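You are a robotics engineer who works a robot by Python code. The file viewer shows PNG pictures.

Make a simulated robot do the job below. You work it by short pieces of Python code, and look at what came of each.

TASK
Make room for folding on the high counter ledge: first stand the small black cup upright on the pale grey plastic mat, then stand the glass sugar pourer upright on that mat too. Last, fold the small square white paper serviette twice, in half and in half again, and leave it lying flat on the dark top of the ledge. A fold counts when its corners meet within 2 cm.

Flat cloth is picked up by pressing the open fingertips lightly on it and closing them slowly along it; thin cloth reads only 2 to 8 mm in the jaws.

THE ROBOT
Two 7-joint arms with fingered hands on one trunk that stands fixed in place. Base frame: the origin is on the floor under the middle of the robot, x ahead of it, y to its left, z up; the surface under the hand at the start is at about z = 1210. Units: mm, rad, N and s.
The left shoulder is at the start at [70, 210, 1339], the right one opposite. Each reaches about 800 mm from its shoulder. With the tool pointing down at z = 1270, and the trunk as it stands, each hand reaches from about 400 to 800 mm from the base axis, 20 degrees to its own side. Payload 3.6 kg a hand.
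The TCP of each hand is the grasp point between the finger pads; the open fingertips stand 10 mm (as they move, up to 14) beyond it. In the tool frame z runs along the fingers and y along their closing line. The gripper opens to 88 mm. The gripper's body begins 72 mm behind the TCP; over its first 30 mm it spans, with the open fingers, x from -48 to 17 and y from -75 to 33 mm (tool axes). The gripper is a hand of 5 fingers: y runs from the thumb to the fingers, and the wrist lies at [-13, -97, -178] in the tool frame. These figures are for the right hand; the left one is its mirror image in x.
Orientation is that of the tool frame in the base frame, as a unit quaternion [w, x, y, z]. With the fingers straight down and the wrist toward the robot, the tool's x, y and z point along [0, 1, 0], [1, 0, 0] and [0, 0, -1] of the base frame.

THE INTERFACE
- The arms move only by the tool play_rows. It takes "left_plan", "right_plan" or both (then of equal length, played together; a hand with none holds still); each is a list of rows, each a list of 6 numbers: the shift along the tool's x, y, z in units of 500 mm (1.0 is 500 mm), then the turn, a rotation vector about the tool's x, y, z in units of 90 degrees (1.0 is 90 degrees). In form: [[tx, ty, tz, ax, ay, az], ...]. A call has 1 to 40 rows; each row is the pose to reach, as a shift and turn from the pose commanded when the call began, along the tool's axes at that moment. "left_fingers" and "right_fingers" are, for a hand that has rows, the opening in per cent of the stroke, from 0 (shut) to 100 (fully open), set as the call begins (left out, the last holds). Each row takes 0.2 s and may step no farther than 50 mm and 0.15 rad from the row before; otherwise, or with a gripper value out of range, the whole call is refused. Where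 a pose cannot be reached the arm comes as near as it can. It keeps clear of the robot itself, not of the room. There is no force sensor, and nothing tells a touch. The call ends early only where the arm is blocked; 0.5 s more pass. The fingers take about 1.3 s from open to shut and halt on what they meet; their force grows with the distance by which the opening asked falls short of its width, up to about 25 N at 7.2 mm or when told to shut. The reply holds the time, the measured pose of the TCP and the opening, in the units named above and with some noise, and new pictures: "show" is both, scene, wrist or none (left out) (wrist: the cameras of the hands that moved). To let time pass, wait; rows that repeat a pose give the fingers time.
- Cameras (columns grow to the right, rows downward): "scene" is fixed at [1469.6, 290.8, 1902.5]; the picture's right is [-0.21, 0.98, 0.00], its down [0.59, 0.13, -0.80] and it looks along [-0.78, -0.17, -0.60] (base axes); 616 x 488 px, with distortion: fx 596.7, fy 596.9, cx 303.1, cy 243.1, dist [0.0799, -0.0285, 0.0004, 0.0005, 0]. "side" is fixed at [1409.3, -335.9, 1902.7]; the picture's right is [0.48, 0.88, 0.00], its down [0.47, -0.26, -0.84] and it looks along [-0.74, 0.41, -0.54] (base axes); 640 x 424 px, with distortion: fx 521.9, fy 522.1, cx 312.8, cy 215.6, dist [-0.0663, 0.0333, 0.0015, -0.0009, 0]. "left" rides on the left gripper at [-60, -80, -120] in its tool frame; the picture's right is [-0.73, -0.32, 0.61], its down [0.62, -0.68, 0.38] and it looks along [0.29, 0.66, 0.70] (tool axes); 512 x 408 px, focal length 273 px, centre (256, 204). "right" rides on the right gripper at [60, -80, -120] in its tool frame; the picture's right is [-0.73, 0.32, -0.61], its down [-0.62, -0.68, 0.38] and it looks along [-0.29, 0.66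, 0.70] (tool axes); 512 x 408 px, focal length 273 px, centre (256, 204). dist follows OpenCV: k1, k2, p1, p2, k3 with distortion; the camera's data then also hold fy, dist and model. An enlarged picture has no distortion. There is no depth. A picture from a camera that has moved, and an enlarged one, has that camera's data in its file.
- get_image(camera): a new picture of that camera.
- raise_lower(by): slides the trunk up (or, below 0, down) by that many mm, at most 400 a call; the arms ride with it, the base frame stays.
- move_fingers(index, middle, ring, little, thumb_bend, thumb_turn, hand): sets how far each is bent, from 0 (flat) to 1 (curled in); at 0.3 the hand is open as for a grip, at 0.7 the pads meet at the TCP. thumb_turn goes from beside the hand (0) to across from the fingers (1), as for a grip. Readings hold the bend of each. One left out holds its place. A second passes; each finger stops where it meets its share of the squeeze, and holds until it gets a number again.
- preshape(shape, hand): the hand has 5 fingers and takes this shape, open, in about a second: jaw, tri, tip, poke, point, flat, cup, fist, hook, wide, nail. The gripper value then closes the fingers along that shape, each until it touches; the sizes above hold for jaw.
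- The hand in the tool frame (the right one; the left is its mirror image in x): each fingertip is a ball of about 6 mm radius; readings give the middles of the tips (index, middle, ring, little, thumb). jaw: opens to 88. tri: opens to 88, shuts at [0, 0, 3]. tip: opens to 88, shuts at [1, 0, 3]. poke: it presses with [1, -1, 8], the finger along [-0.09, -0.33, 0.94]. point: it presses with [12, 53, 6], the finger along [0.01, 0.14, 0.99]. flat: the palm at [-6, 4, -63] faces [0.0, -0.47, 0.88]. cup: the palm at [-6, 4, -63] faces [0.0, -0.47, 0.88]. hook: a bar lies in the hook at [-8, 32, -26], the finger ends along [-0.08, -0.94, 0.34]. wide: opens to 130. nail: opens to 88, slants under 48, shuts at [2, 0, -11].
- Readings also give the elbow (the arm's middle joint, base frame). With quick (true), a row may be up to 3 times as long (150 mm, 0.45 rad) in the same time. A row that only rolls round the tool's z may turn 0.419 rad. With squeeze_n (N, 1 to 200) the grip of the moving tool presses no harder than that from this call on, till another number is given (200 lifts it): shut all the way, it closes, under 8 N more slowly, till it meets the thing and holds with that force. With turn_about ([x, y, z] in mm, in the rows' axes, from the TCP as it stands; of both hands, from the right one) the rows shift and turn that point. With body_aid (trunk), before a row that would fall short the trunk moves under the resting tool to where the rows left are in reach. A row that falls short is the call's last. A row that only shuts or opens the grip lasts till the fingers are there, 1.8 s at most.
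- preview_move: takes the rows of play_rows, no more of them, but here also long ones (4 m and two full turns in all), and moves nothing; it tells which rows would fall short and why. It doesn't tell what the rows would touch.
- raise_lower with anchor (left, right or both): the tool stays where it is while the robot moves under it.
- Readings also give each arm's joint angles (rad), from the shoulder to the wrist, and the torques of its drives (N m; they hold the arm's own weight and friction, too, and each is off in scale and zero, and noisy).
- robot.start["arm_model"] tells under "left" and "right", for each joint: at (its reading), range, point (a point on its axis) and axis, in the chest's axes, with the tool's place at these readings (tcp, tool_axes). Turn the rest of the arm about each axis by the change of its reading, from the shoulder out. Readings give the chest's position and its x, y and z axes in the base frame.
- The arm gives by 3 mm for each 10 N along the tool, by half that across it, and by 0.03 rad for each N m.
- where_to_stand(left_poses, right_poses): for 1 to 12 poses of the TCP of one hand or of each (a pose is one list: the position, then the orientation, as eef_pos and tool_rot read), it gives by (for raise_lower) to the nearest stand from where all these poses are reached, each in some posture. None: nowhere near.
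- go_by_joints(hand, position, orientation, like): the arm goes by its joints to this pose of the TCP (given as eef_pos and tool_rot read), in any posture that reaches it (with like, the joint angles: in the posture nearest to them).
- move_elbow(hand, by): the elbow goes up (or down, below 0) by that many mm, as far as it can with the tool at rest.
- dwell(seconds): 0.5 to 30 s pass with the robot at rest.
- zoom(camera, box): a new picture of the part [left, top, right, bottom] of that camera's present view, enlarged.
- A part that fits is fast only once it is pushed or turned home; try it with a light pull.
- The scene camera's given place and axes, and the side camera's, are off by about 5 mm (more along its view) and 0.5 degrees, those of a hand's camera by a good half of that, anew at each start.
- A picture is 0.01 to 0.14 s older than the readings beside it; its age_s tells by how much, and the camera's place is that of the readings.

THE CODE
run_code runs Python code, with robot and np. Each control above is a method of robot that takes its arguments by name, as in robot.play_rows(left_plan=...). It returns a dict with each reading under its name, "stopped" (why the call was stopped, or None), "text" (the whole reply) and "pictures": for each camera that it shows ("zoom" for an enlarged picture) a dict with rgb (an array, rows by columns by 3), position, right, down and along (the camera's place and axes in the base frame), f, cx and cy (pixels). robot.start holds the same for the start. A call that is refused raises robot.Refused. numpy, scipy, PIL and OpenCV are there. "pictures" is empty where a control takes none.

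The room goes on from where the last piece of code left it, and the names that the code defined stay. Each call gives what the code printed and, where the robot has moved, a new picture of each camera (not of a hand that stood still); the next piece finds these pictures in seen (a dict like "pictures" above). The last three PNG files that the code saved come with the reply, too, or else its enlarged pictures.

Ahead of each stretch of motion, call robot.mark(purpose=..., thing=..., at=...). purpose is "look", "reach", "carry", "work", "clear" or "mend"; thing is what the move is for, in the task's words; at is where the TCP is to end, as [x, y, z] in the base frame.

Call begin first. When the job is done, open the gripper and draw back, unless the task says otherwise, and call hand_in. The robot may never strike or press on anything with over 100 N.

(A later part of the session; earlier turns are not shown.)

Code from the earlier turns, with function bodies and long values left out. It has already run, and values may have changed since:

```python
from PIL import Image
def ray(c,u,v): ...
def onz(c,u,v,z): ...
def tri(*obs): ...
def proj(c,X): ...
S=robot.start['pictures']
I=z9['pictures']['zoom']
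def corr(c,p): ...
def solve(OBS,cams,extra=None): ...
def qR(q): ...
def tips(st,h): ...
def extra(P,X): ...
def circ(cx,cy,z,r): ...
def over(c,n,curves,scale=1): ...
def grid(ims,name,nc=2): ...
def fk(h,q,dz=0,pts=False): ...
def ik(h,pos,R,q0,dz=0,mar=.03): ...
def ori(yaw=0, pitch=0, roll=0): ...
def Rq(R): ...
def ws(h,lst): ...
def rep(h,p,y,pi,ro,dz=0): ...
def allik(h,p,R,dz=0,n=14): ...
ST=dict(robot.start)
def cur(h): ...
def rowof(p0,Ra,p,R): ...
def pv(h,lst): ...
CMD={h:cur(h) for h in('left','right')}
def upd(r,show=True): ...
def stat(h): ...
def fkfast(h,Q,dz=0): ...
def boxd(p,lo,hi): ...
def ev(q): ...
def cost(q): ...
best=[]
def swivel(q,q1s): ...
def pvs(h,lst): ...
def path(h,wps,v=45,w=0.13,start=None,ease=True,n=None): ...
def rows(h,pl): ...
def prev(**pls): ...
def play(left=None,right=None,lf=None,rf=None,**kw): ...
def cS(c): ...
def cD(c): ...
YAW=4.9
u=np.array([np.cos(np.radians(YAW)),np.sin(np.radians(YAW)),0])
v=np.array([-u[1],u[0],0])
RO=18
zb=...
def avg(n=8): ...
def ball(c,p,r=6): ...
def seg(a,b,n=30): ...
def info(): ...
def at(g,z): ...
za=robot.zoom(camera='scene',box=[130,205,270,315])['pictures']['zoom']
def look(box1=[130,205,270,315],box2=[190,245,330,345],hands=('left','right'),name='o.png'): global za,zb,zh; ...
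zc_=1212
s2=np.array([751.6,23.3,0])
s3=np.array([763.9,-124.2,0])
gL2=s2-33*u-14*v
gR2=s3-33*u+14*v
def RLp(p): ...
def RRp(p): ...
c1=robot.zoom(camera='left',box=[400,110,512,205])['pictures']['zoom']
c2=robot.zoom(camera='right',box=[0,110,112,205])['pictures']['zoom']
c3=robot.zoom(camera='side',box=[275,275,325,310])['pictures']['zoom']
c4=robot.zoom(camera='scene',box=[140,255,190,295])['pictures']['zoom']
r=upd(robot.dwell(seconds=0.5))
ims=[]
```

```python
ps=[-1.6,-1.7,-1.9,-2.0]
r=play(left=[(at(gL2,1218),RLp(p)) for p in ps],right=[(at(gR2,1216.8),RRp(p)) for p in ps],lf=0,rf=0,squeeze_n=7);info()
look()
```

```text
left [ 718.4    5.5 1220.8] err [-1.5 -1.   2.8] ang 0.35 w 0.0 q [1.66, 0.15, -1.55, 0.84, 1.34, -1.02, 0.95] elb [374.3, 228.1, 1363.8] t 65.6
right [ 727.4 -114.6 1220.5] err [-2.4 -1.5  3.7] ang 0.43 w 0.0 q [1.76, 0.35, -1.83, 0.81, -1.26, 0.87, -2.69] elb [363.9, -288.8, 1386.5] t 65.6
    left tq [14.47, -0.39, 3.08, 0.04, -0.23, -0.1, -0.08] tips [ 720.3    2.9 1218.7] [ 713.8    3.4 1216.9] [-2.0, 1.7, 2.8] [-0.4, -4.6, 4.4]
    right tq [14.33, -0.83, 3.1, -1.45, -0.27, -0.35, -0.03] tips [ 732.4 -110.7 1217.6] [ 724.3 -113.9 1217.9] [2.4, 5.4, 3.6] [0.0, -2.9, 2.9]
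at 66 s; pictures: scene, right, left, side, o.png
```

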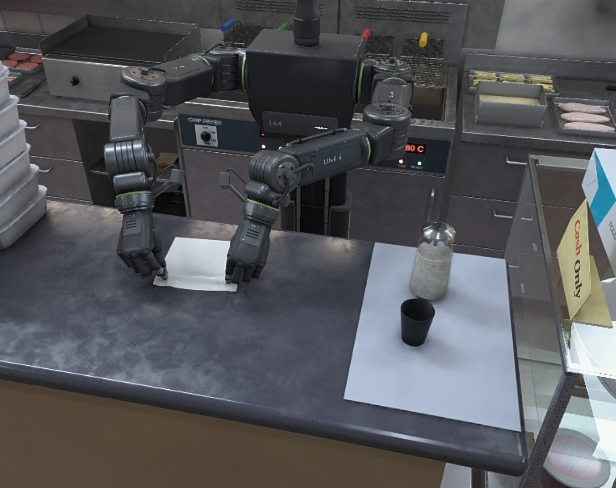

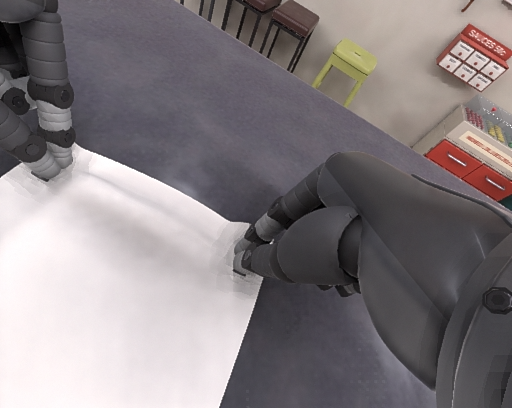

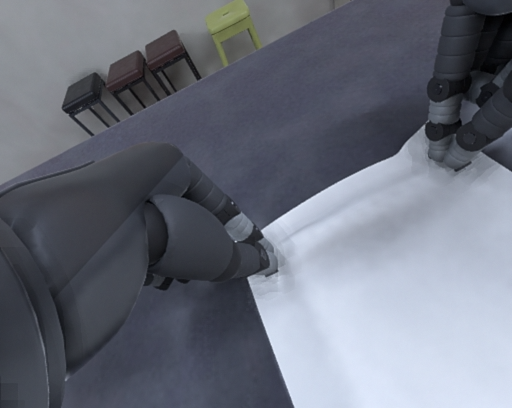

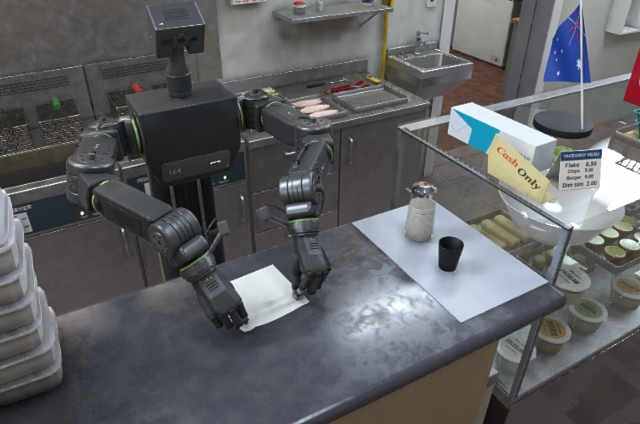

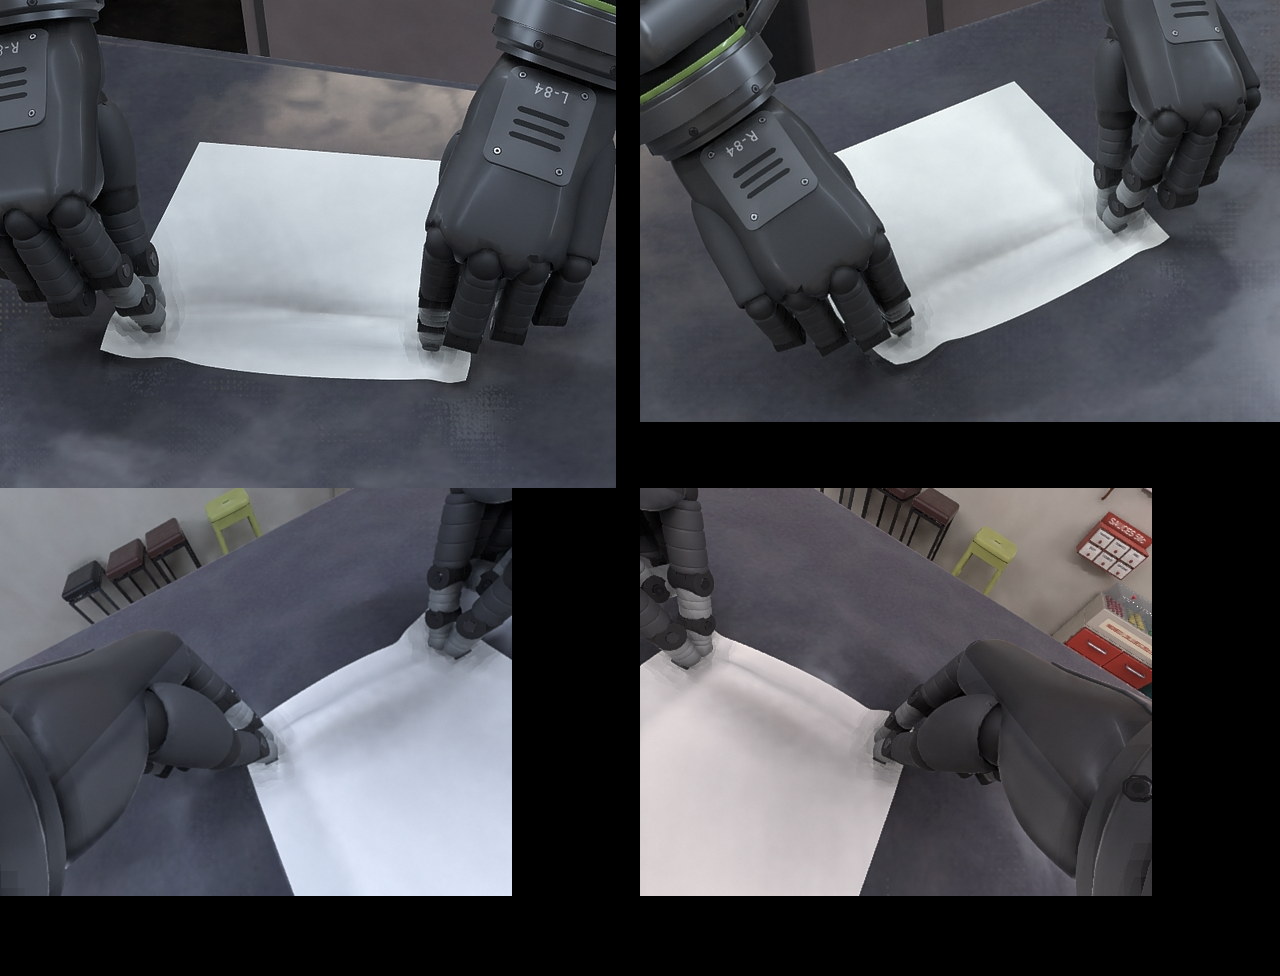

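```python
c1=robot.zoom(camera='left',box=[400,110,512,205])['pictures']['zoom'];c2=robot.zoom(camera='right',box=[0,110,112,205])['pictures']['zoom']
grid([Image.fromarray(c['rgb']) for c in(c1,c2)],'o1.png')
print(onz(cS(za),199,142,zc_),onz(cS(za),467,381,zc_),onz(cS(za),101,350,zc_),onz(cD(zb),374,82,zc_),onz(cD(zb),529,238,zc_))
robot.mark(purpose='work',thing='white paper serviette',at=(at(gR2,1232)-110*u).tolist())
dz=[(0,1223,-1),(-1,1231,0),(-4,1242,2)]
r=play(left=[(at(gL2,z)+d*u,RLp(p)) for d,z,p in dz],right=[(at(gR2,z-1)+d*u,RRp(p)) for d,z,p in dz]);info()
look()
```

```text
[ 609.2 -139.6 1212. ] [ 734.7   21.8 1212. ] [ 748.4 -125.1 1212. ] [ 596.2    9.8 1212. ] [ 735.4   23.5 1212. ]
left [ 716.5    5.9 1241.2] err [ 0.6 -0.3 -0.8] ang 0.29 w 0.0 q [1.71, 0.2, -1.59, 0.96, 1.3, -1.0, 1.04] elb [377.1, 241.5, 1376.3] t 67.0
right [ 724.7 -115.1 1240.9] err [-1.1 -1.7 -0.1] ang 0.32 w 0.0 q [1.85, 0.4, -1.91, 0.96, -1.28, 0.79, -2.6] elb [356.9, -304.2, 1407.0] t 67.0
    left tq [17.73, 0.53, 4.72, 0.36, -0.3, 0.45, 0.03] tips [ 719.9    3.5 1238.2] [ 712.8    6.1 1238.3] [-1.6, 3.1, 3.8] [1.3, -3.8, 2.5]
    right tq [16.4, -0.81, 4.24, -1.91, -0.04, -0.44, 0.01] tips [ 729.6 -112.3 1238.1] [ 720.1 -115.2 1237. ] [1.4, 5.0, 3.6] [-0.9, -4.7, 3.6]
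at 67 s; pictures: scene, right, left, side, o1.png, o.png
```

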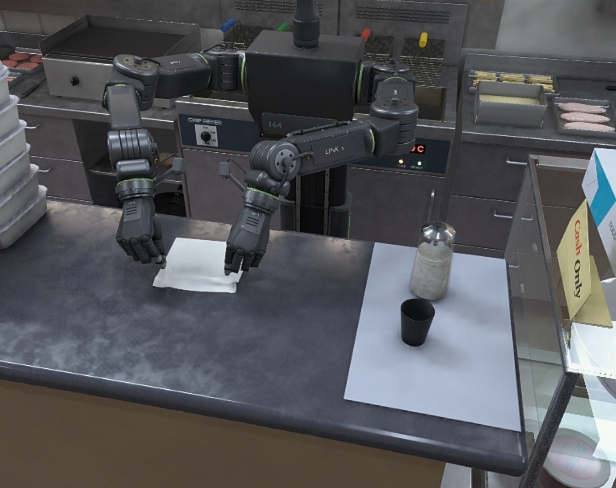

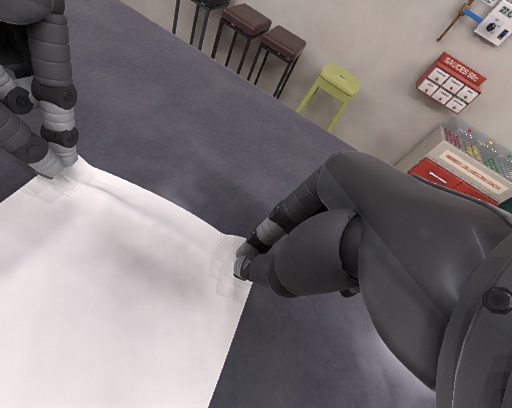

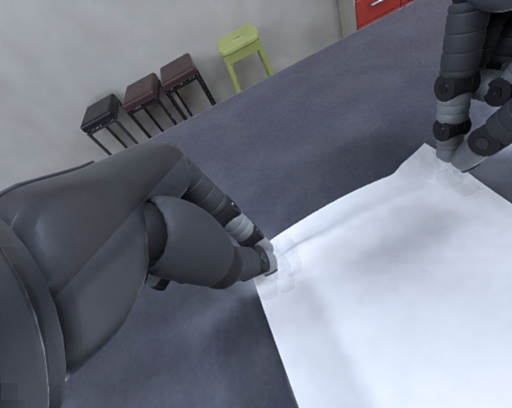

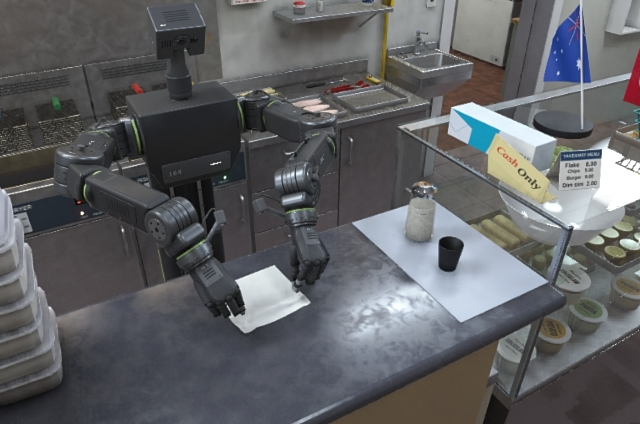

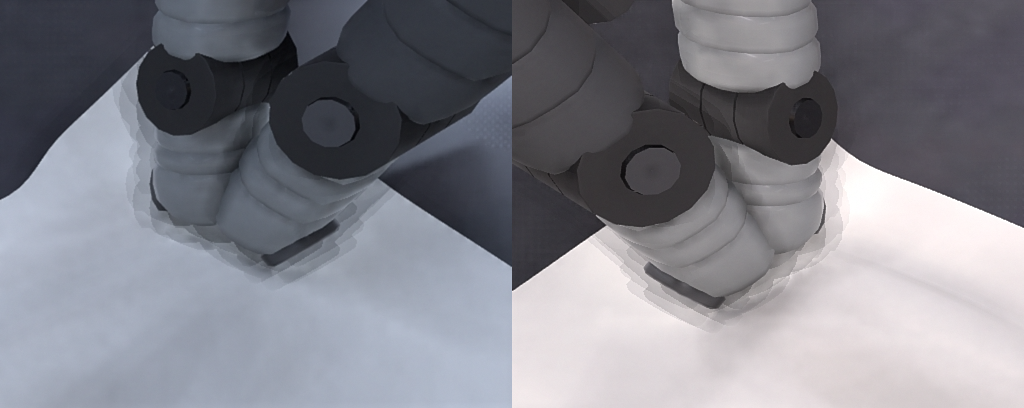

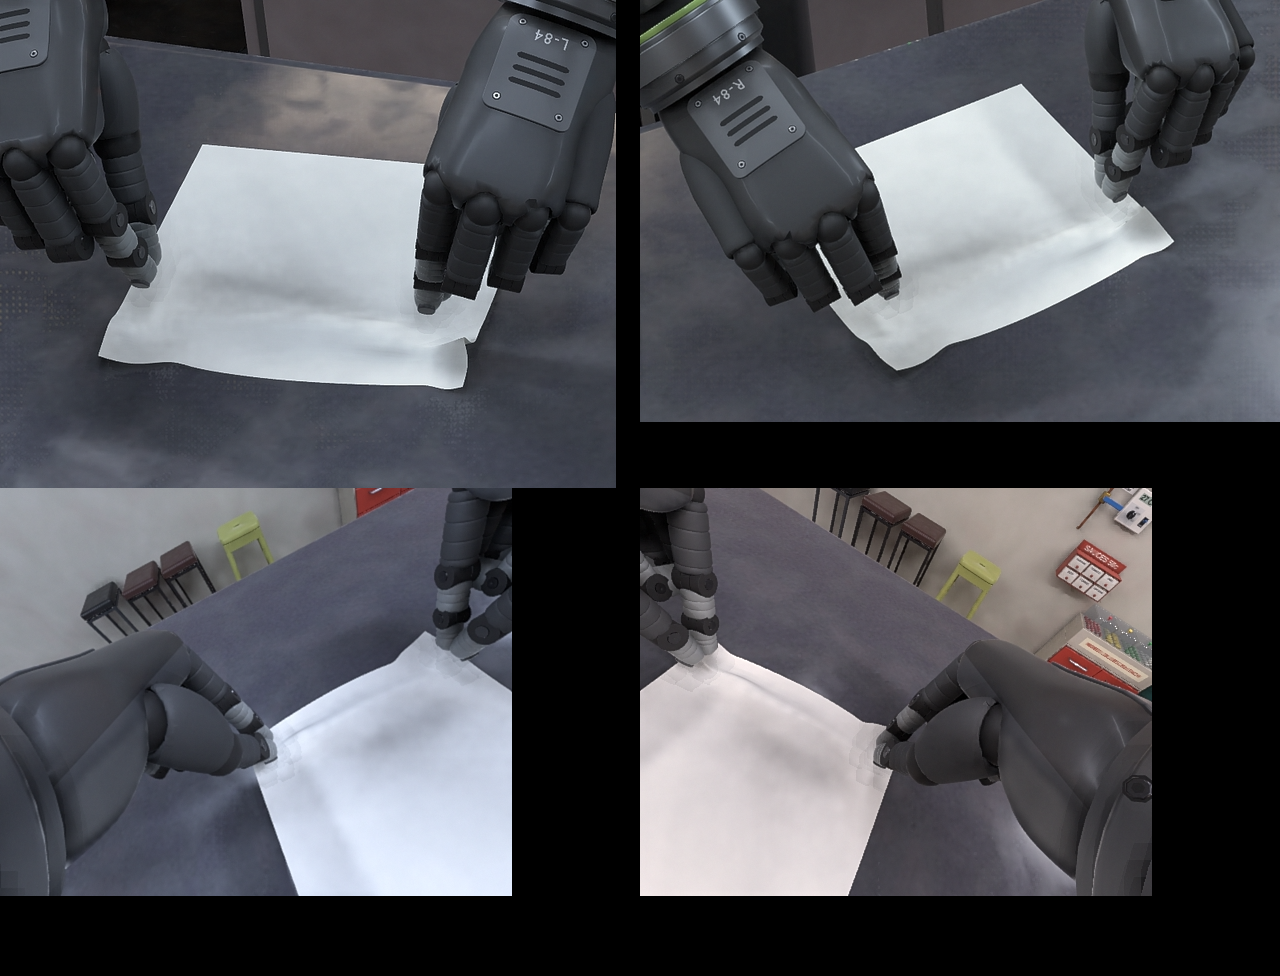

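```python
c1=robot.zoom(camera='scene',box=[205,255,255,300])['pictures']['zoom'];c2=robot.zoom(camera='side',box=[272,280,322,315])['pictures']['zoom']
c3=robot.zoom(camera='scene',box=[145,255,195,300])['pictures']['zoom'];c4=robot.zoom(camera='side',box=[222,305,272,340])['pictures']['zoom']
def enh(c,lo=120,hi=240):
    a=c['rgb'].astype(float);return Image.fromarray(np.clip((a-lo)/(hi-lo)*255,0,255).astype('uint8'))
grid([Image.fromarray(c['rgb']) for c in(c1,c2,c3,c4)],'o1.png')
grid([enh(za,150,235),enh(zb,170,250)],'o.png')
```

```text
at 68 s; pictures: o1.png, o.png
```

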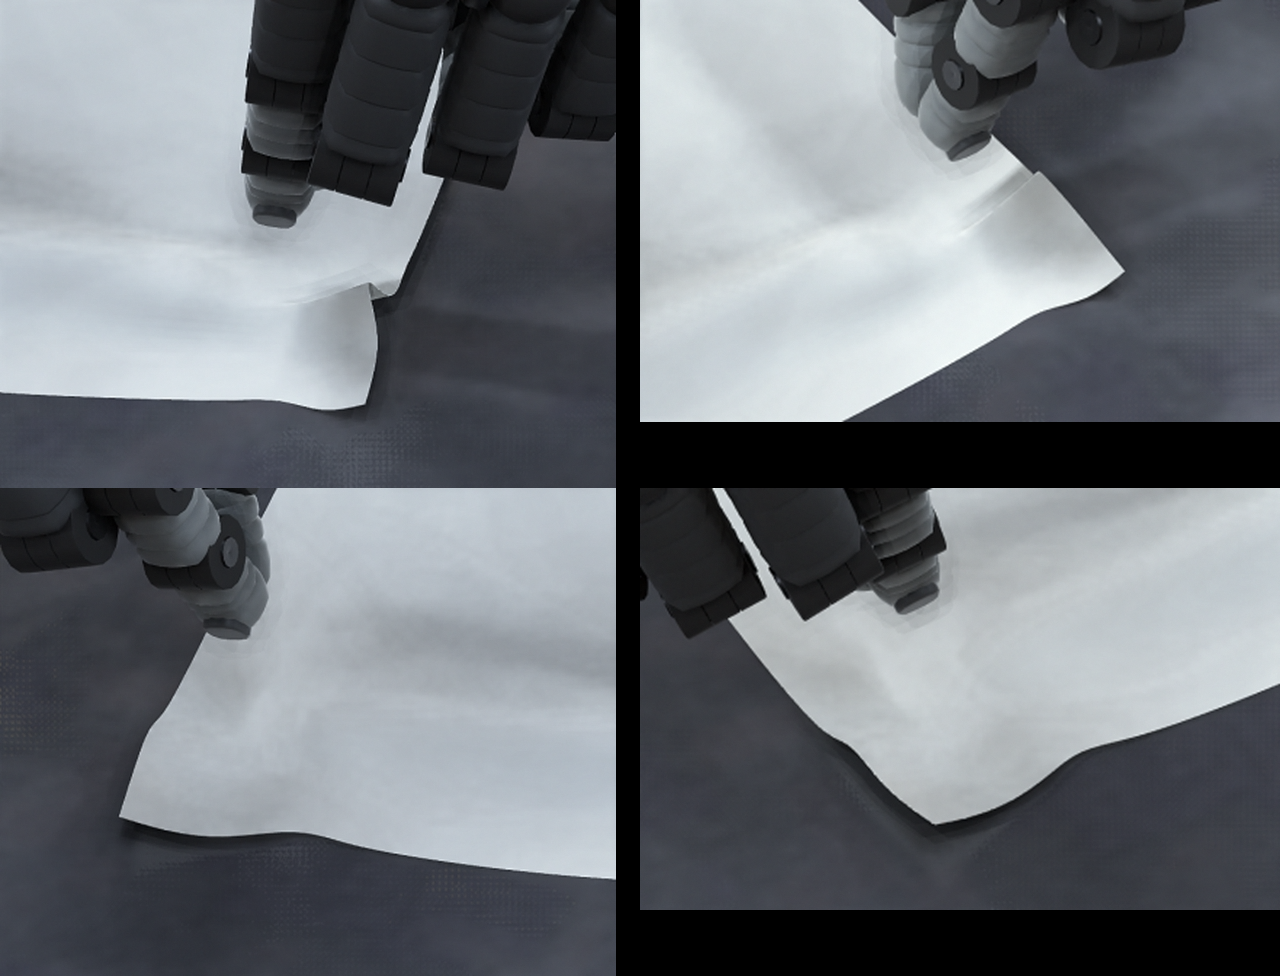

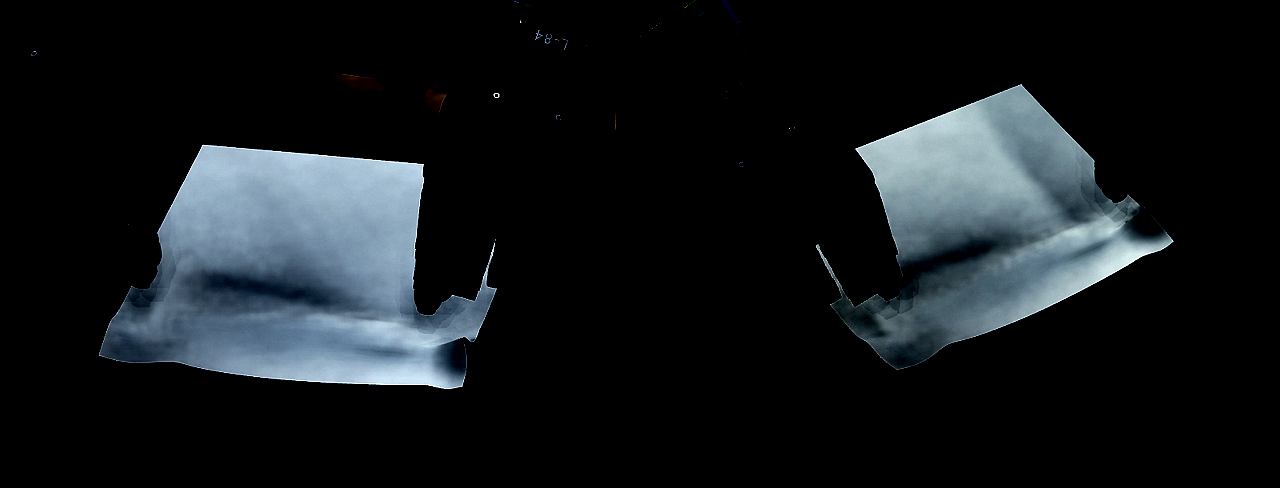

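```python
def line_x(x,z,y0=-400,y1=480):return np.c_[np.full(80,x),np.linspace(y0,y1,80),np.full(80,z)]
im=over(I,'left',[line_x(546,1212,120,330),line_x(530,1212,120,330)],2)
im2=over(S['right'],'right',[line_x(546,1212,-350,0),line_x(530,1212,-350,0)],2)
grid([im,im2],'o.png',1)
c1=robot.zoom(camera='scene',box=[470,400,560,488])['pictures']['zoom'];c2=robot.zoom(camera='side',box=[520,270,600,330])['pictures']['zoom']
grid([Image.fromarray(c['rgb']) for c in(c1,c2)],'o1.png')
```

```text
at 68 s; pictures: o.png, o1.png
```

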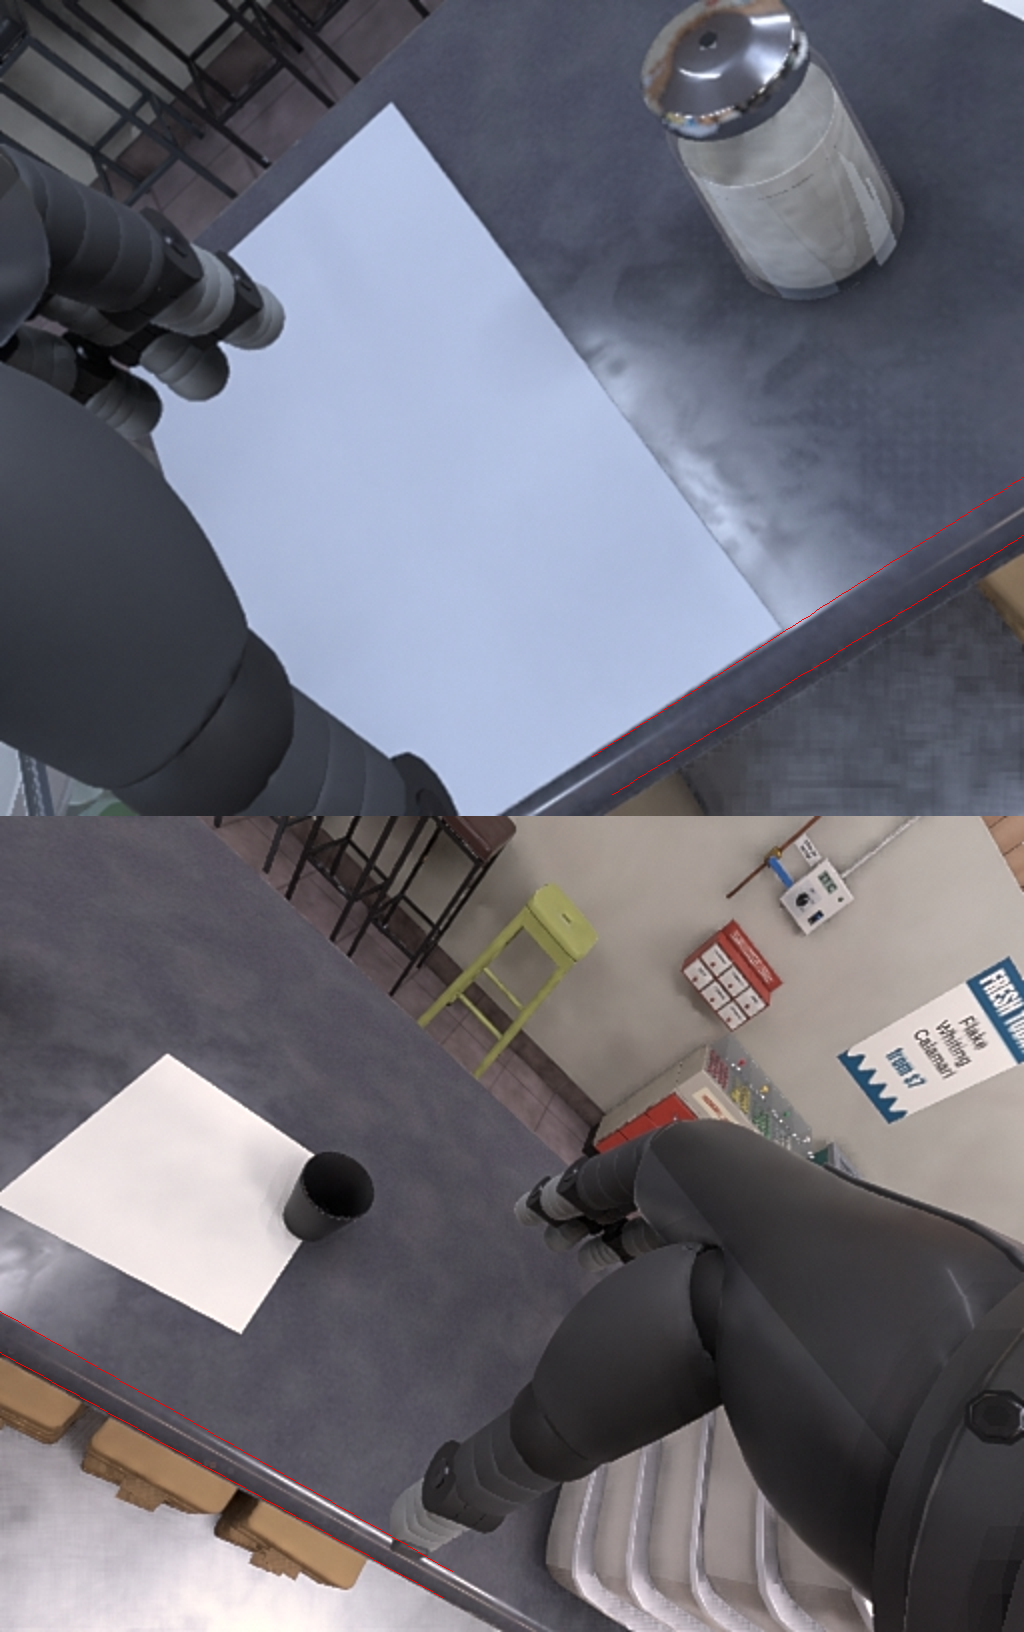

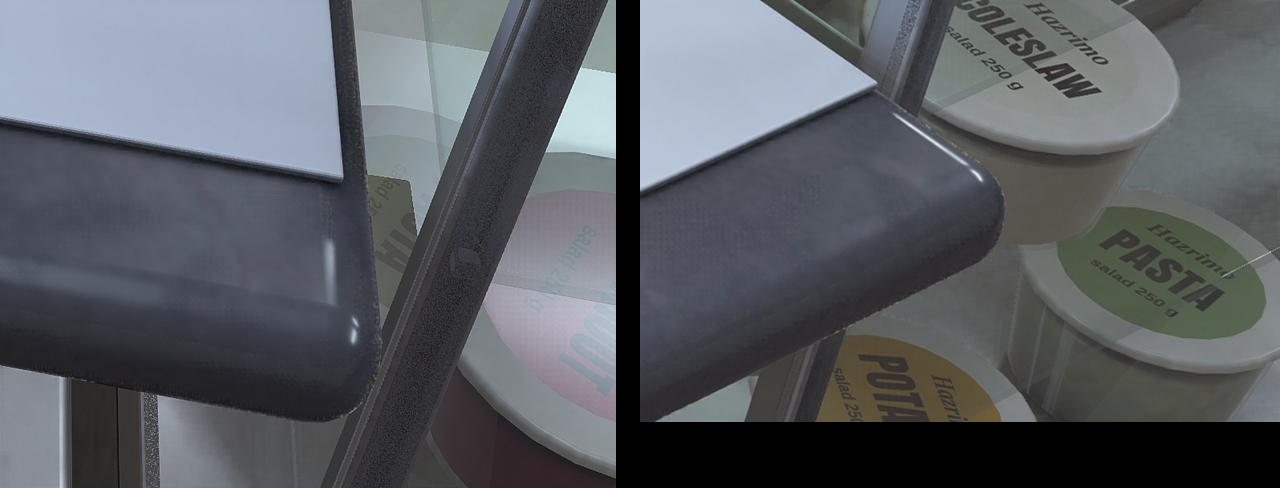

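```python
import os
fs=sorted(f for f in os.listdir('.') if f.endswith('.png'));print([f for f in fs if 'left' in f or 'right' in f][:14])
f0=[f for f in fs if 'left' in f][1];im=Image.open(f0);print(f0,im.info)
```

```text
[]
Traceback (most recent call last):
  File "code46", line 4, in <module>
    f0=[f for f in fs if 'left' in f][1];im=Image.open(f0);print(f0,im.info)
       ~~~~~~~~~~~~~~~~~~~~~~~~~~~~~~^^^
IndexError: list index out of range
at 68 s; pictures: none, as the robot has not moved
```

```python
def handcam(h,p,R):
    s=1 if h=='right' else -1
    c0=S[h];p0=np.array(robot.start[h+'_eef_pos']);Rs=qR(robot.start[h+'_tool_rot']);M=R@Rs.T
    return dict(position=p+M@(c0['position']-p0),right=M@c0['right'],down=M@c0['down'],along=M@c0['along'],f=c0['f'],cx=256,cy=204)
c4s=handcam('left',np.array([496.6,101.9,1431.3]),fk('left',best[0][1])[1])
print(tri((S['right'],174,386),(c4s,292,376)))
c5s=handcam('left',np.array([421.1,279.1,1401.6]),ori(25,0,-90))
print(tri((S['right'],174,386),(c4s,292,376),(c5s,281,400)))
print('ledge silhouettes',onz(c4s,200,363,1195),onz(c4s,130,368,1195),onz(c5s,200,350,1195))
def RLo(y,p,ro=RO):return ori(y,p,-ro)
def RRo(y,p,ro=RO):return ori(y,p,ro)
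yc=-55
def both(lst):
    return ([([x,yc+d,z],RLo(0,p,ro)) for x,d,z,p,ro in lst],[([x,yc-d,z],RRo(0,p,ro)) for x,d,z,p,ro in lst])
for ro in(18,25):
  for pe in(75,65):
    Ls,Rs=both([(645,55,1222,0,18),(556,55,1222,0,18),(540,58,1265,20,ro),(480,62,1250,50,ro),(485,62,1210,pe,ro),(521,62,1210,pe,ro),(540,62,1260,50,ro),(600,62,1280,15,ro),(652,62,1235,-20,ro)])
    print(ro,pe,prev(left=Ls,right=Rs))
```

```text
(array([ 528.7, -372.5, 1008.2]), [0.3, 0.3])
(array([ 559.5, -267.1, 1076.9]), [80.2, 50.3, 123.0])
ledge silhouettes [ 535.6   -6.1 1195. ] [ 546.2   78.3 1195. ] [ 524.4  164.8 1195. ]
18 75 left hand would fall short: row 4, 5, 6, 7 (row 4: joint 3, 6, 7 at its end (1 is at the shoulder); short by 8.0 mm and 0.07 rad; another posture of the arm reaches the last pose; with body_aid the robot looks for a place from which the rows are in reach)
18 65 left hand would fall short: row 4, 5, 6, 7 (row 4: joint 3, 6, 7 at its end (1 is at the shoulder); short by 8.0 mm and 0.07 rad; another posture of the arm reaches the last pose; with body_aid the robot looks for a place from which the rows are in reach)
25 75 right hand would fall short: row 4 (row 4: joint 4, 5 at its end (1 is at the shoulder); short by 11.0 mm and 0.087 rad; another posture of the arm reaches the last pose; with body_aid the robot looks for a place from which the rows are in reach)
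25 65 right hand would fall short: row 4 (row 4: joint 4, 5 at its end (1 is at the shoulder); short by 11.0 mm and 0.087 rad; another posture of the arm reaches the last pose; with body_aid the robot looks for a place from which the rows are in reach)
at 68 s; pictures: scene, side
```

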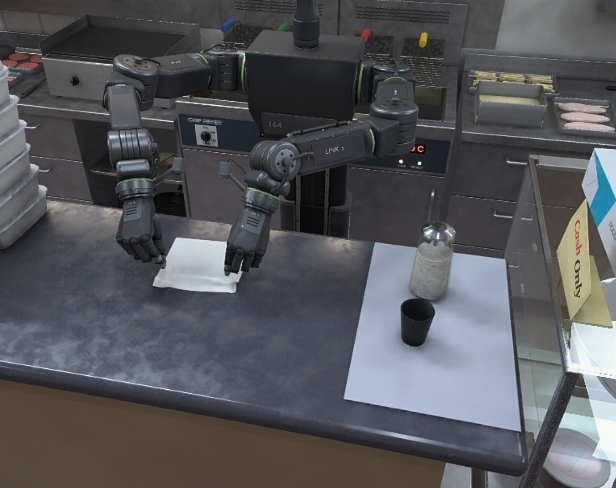

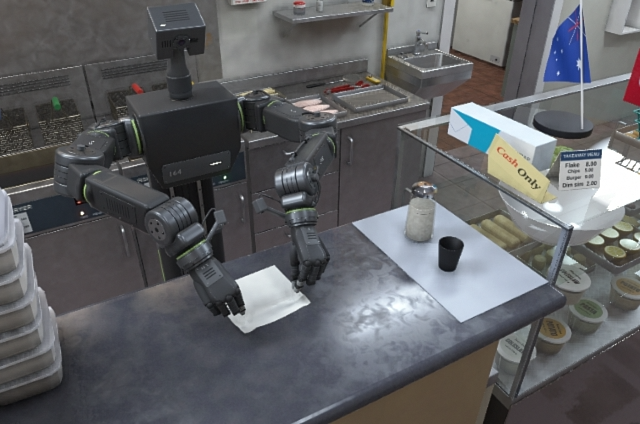

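```python
for yc in(-50,-15):
 for ro in(25,32,40):
  for pe in(70,):
    Ls,Rs=both([(645,55,1222,0,ro),(556,55,1222,0,ro),(535,58,1255,20,ro),(498,62,1250,55,ro),(498,62,1212,pe,ro),(521,62,1210,pe,ro),(540,62,1260,50,ro),(600,62,1280,15,ro),(652,62,1235,-20,ro)])
    print(yc,ro,pe,prev(left=Ls,right=Rs)[:170])
```

```text
-50 25 70 every row is in reach
-50 32 70 every row is in reach
-50 40 70 every row is in reach
-15 25 70 right hand would fall short: row 4, 5, 6, 7, 8 (row 4: joint 5 at its end (1 is at the shoulder); short by 23.0 mm and 0.367 rad; another posture of the arm reaches the l
-15 32 70 every row is in reach
-15 40 70 every row is in reach
at 68 s; pictures: scene, side
```

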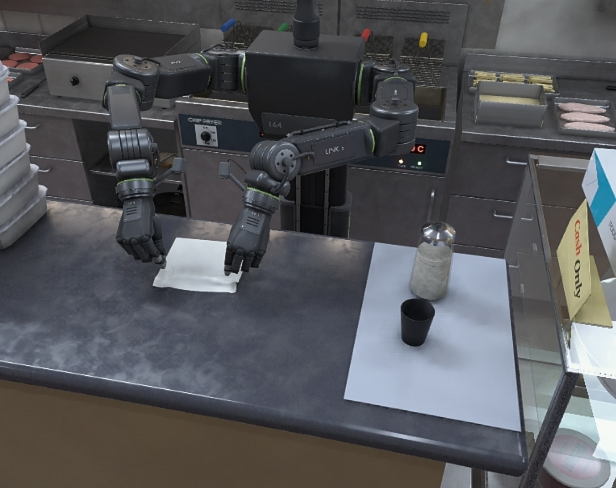

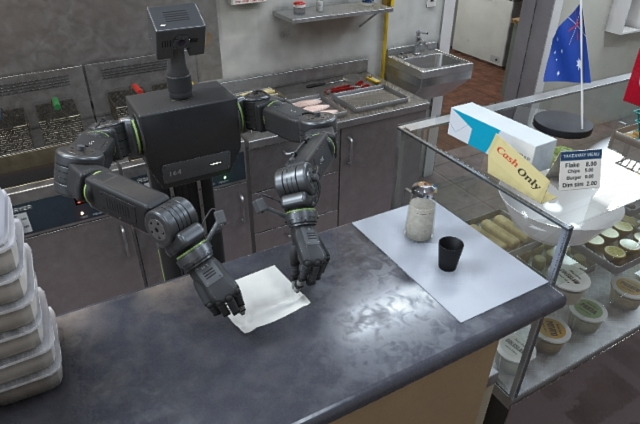

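```python
n0=onz(cS(za),202,145,1212);n1=onz(cD(zb),381,84.5,1212);print(n0,n1)
N=(n0+n1)/2;vv=(n1-n0)/np.linalg.norm(n1-n0);uu=np.array([vv[1],-vv[0],0]);yw=np.degrees(np.arctan2(uu[1],uu[0]));print(N,yw)
dL=N+58*uu+55*vv;dR=N+58*uu-55*vv
robot.mark(purpose='reach',thing='white paper serviette',at=at(dR,1218).tolist())
Lp=path('left',[(at(dL,1232),RLo(yw,0)),(at(dL,1219.5),RLo(yw,0))],v=25)
Rp_=path('right',[(at(dR,1231),RRo(yw,0)),(at(dR,1218.2),RRo(yw,0))],v=25,n=len(Lp))
Lp=Lp[:-1]+[(at(dL,1222.5),RLo(yw,0)),Lp[-1]];Rp_=Rp_[:-1]+[(at(dR,1221.2),RRo(yw,0)),Rp_[-1]]
print(np.array([p for p,_ in Lp]))
r=play(left=Lp,right=Rp_);info()
```

```text
[ 611.  -137.5 1212. ] [ 599.8   12.1 1212. ]
[ 605.4  -62.7 1212. ] 4.306410080201711
[[ 703.9    4.1 1241.9]
 [ 684.     0.7 1240.7]
 [ 664.4   -2.6 1237. ]
 [ 659.1   -3.5 1225.6]
 [ 659.1   -3.5 1222.5]
 [ 659.1   -3.5 1219.5]]
left [ 658.4   -4.1 1221.6] err [-0.7 -0.6  2.1] ang 0.24 w 0.0 q [1.72, 0.33, -1.63, 1.31, 1.23, -1.05, 1.29] elb [369.1, 283.7, 1374.9] t 69.6
right [ 664.9 -115.5 1220.5] err [-2.5 -2.3  2.3] ang 0.22 w 0.0 q [1.94, 0.56, -2.01, 1.35, -1.44, 0.73, -2.31] elb [330.0, -352.0, 1419.3] t 69.6
    left tq [13.6, -0.38, 3.66, -0.29, -0.07, -0.29, -0.09] tips [ 659.2   -6.4 1219.2] [ 653.6   -2.9 1218.3] [-1.5, 0.6, 3.0] [2.5, -4.7, 2.7]
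    right tq [11.38, -2.13, 3.32, -1.42, -0.15, 0.23, -0.15] tips [ 669.7 -112.7 1217.5] [ 662.5 -115.3 1216.8] [1.4, 5.0, 3.6] [-0.8, -2.4, 3.6]
at 70 s; pictures: scene, right, left, side
```

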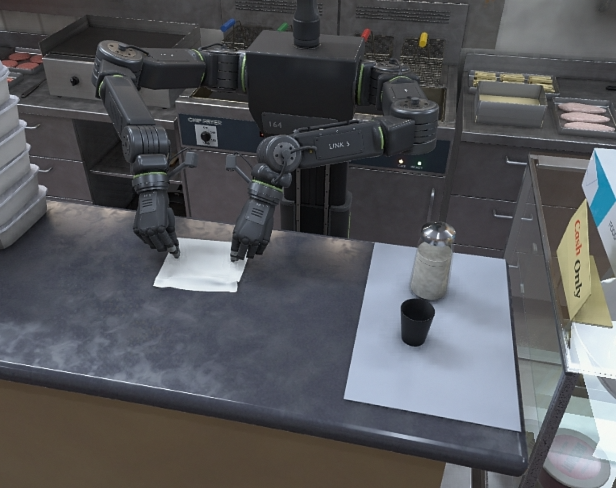

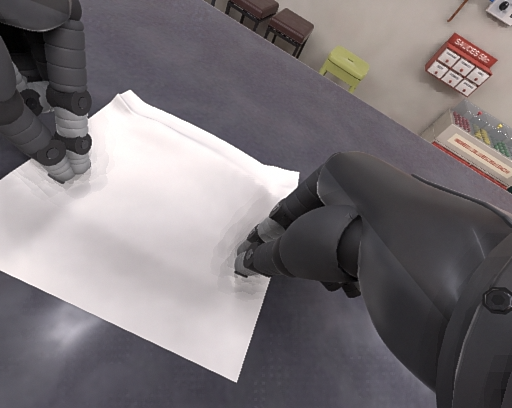

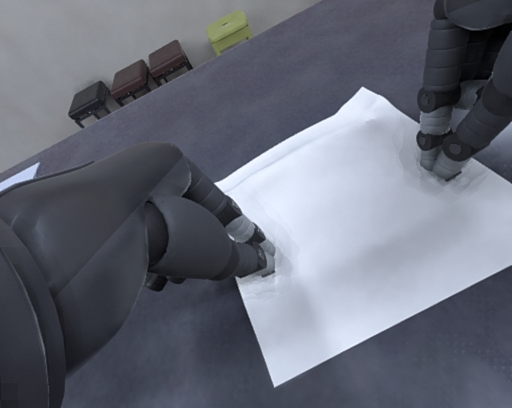

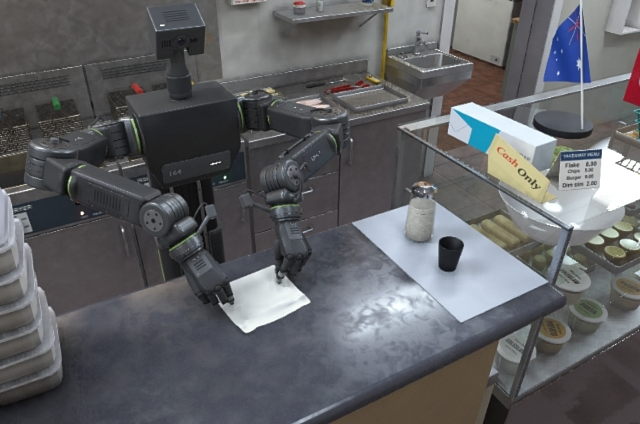

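```python
yc=-50
def dragpose(s,xn):
    y_=yw*(1-s);Nn=N+(np.array([xn,yc,0])-N)*s;a=np.radians(y_);u_=np.array([np.cos(a),np.sin(a),0]);v_=np.array([-u_[1],u_[0],0])
    return (at(Nn+58*u_+55*v_,1220),RLo(y_,0)),(at(Nn+58*u_-55*v_,1218.8),RRo(y_,0))
robot.mark(purpose='work',thing='white paper serviette',at=[568,-105,1219])
ss=np.cumsum([.5,1,1,1,1,1,1,1,1,.6]);ss/=ss[-1]
r=play(left=[dragpose(s,527)[0] for s in ss],right=[dragpose(s,527)[1] for s in ss]);info()
look([150,185,290,295],[165,225,305,325])
```

```text
left [ 585.5    4.8 1220.6] err [ 0.5 -0.2  0.6] ang 0.33 w 0.0 q [1.73, 0.5, -1.62, 1.7, 1.16, -1.11, 1.43] elb [351.5, 331.4, 1381.2] t 72.3
right [ 583.2 -106.1 1219.8] err [-1.8 -1.1  1. ] ang 0.29 w 0.0 q [2.11, 0.69, -2.13, 1.8, -1.74, 0.74, -1.79] elb [294.4, -385.9, 1455.8] t 72.3
    left tq [13.3, -0.78, 5.36, 0.03, -0.12, -0.01, -0.04] tips [ 586.1   -0.2 1218.4] [ 583.2    6.7 1216.7] [-4.1, 0.6, 3.7] [3.0, -2.3, 3.1]
    right tq [11.97, -1.6, 4.99, -1.25, -0.19, -0.12, 0.03] tips [ 589.1 -104.4 1216.7] [ 583.6 -105.4 1216.4] [0.6, 5.9, 3.5] [-0.4, 0.4, 3.5]
at 73 s; pictures: scene, right, left, side, o.png
```

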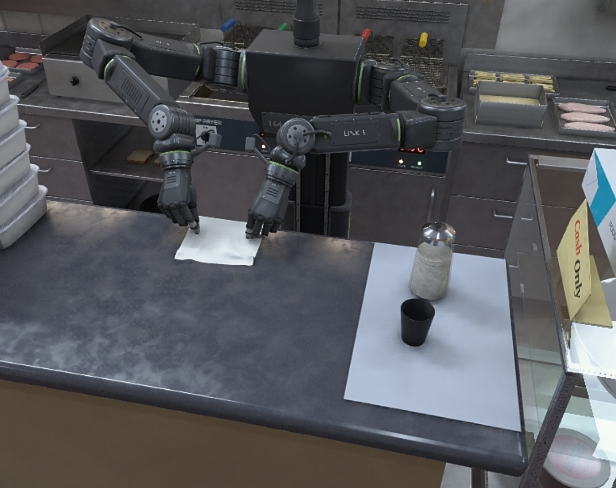

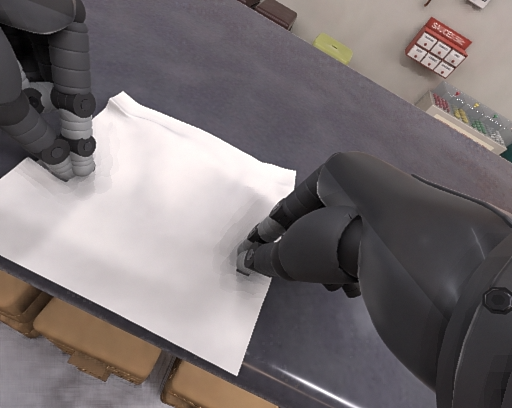

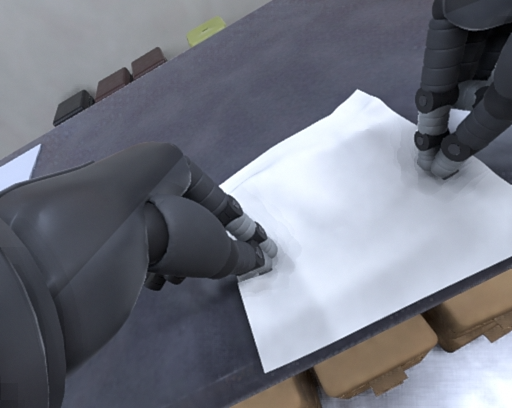

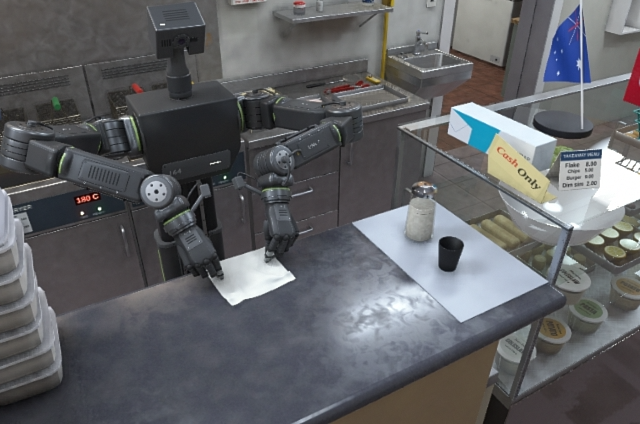

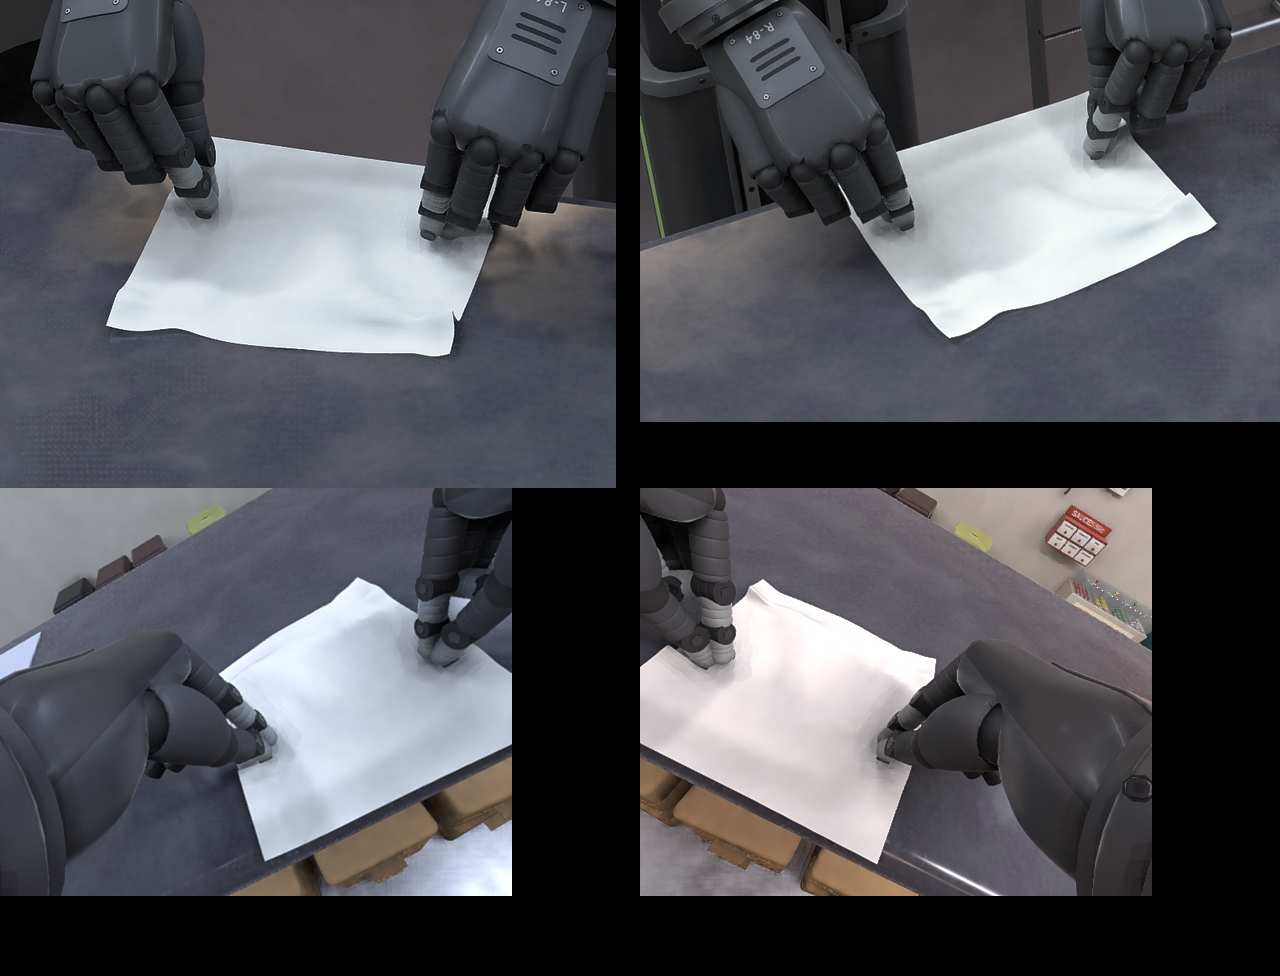

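```python
def xz(c,u_,v_,zs=(1212,1206,1200)):return [onz(c,u_,v_,z) for z in zs]
print('L corner',xz(zh['left'],265,372));print('L edge',xz(zh['left'],505,258))
print('R corner',xz(zh['right'],238,376));print('R edge',xz(zh['right'],5,259))
print('scene',xz(cS(za),300,149));print('side',xz(cD(zb),360,120))
print('ledge sil L',xz(zh['left'],380,336,(1212,1198)),'R',xz(zh['right'],100,316,(1212,1198)))
print('far',onz(cS(za),107,325,1213),onz(cS(za),450,354,1213),onz(cS(za),320,350,1212))
print(zh['left']['position'],zh['right']['position'])
```

```text
L corner [array([ 534.1,   25.1, 1212. ]), array([ 535.3,   26.8, 1206. ]), array([ 536.5,   28.6, 1200. ])]
L edge [array([ 532.8,  -94.1, 1212. ]), array([ 534. ,  -97.3, 1206. ]), array([ 535.1, -100.6, 1200. ])]
R corner [array([ 528.3, -124.8, 1212. ]), array([ 529.4, -126.4, 1206. ]), array([ 530.5, -128. , 1200. ])]
R edge [array([ 528.5,  -10.3, 1212. ]), array([ 529.6,   -7. , 1206. ]), array([ 530.8,   -3.7, 1200. ])]
scene [array([ 531. ,  -79.1, 1212. ]), array([ 522.8,  -82.3, 1206. ]), array([ 514.7,  -85.6, 1200. ])]
side [array([ 531.3,  -28.3, 1212. ]), array([ 523.7,  -25.6, 1206. ]), array([ 516.1,  -23. , 1200. ])]
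ledge sil L [array([ 526.9,  -29.6, 1212. ]), array([ 529.1,  -30.9, 1198. ])] R [array([ 525.2,  -58. , 1212. ]), array([ 527.5,  -55. , 1198. ])]
far [ 673.6 -115.7 1213. ] [ 660.9   29.6 1213. ] [ 668.9  -24.  1212. ]
[ 505.3  -16.6 1353.9] [ 502.2  -87.6 1352.1]
at 73 s; pictures: none, as the robot has not moved
```

```python
l0=CMD['left'];r0=CMD['right']
ds=[5,13,21,28]
r=play(left=[(l0[0]-[d,0,0],l0[1]) for d in ds],right=[(r0[0]-[d,0,0],r0[1]) for d in ds]);info()
look([150,185,290,295],[165,225,305,325])
```

```text
left [ 558.3    4.2 1220.8] err [ 1.3 -0.8  0.8] ang 0.37 w 0.0 q [1.76, 0.54, -1.64, 1.82, 1.15, -1.14, 1.52] elb [342.8, 342.7, 1386.6] t 75.9
right [ 555.4 -107.4 1220.6] err [-1.6 -2.4  1.8] ang 0.42 w 0.0 q [2.17, 0.73, -2.16, 1.92, -1.79, 0.76, -1.71] elb [280.3, -399.8, 1458.1] t 75.9
    left tq [13.47, -0.25, 5.16, 0.11, -0.15, 0.04, 0.01] tips [ 558.9   -0.8 1218.6] [ 556.7    6.3 1216.4] [-4.1, 0.6, 3.7] [3.4, -1.6, 3.5]
    right tq [11.87, -1.69, 5.83, -2.01, -0.28, -0.23, -0.03] tips [ 561.3 -105.7 1217.5] [ 553.9 -107.7 1218. ] [0.6, 5.9, 3.5] [-1.1, -1.5, 2.4]
at 76 s; pictures: scene, right, left, side, o.png
```

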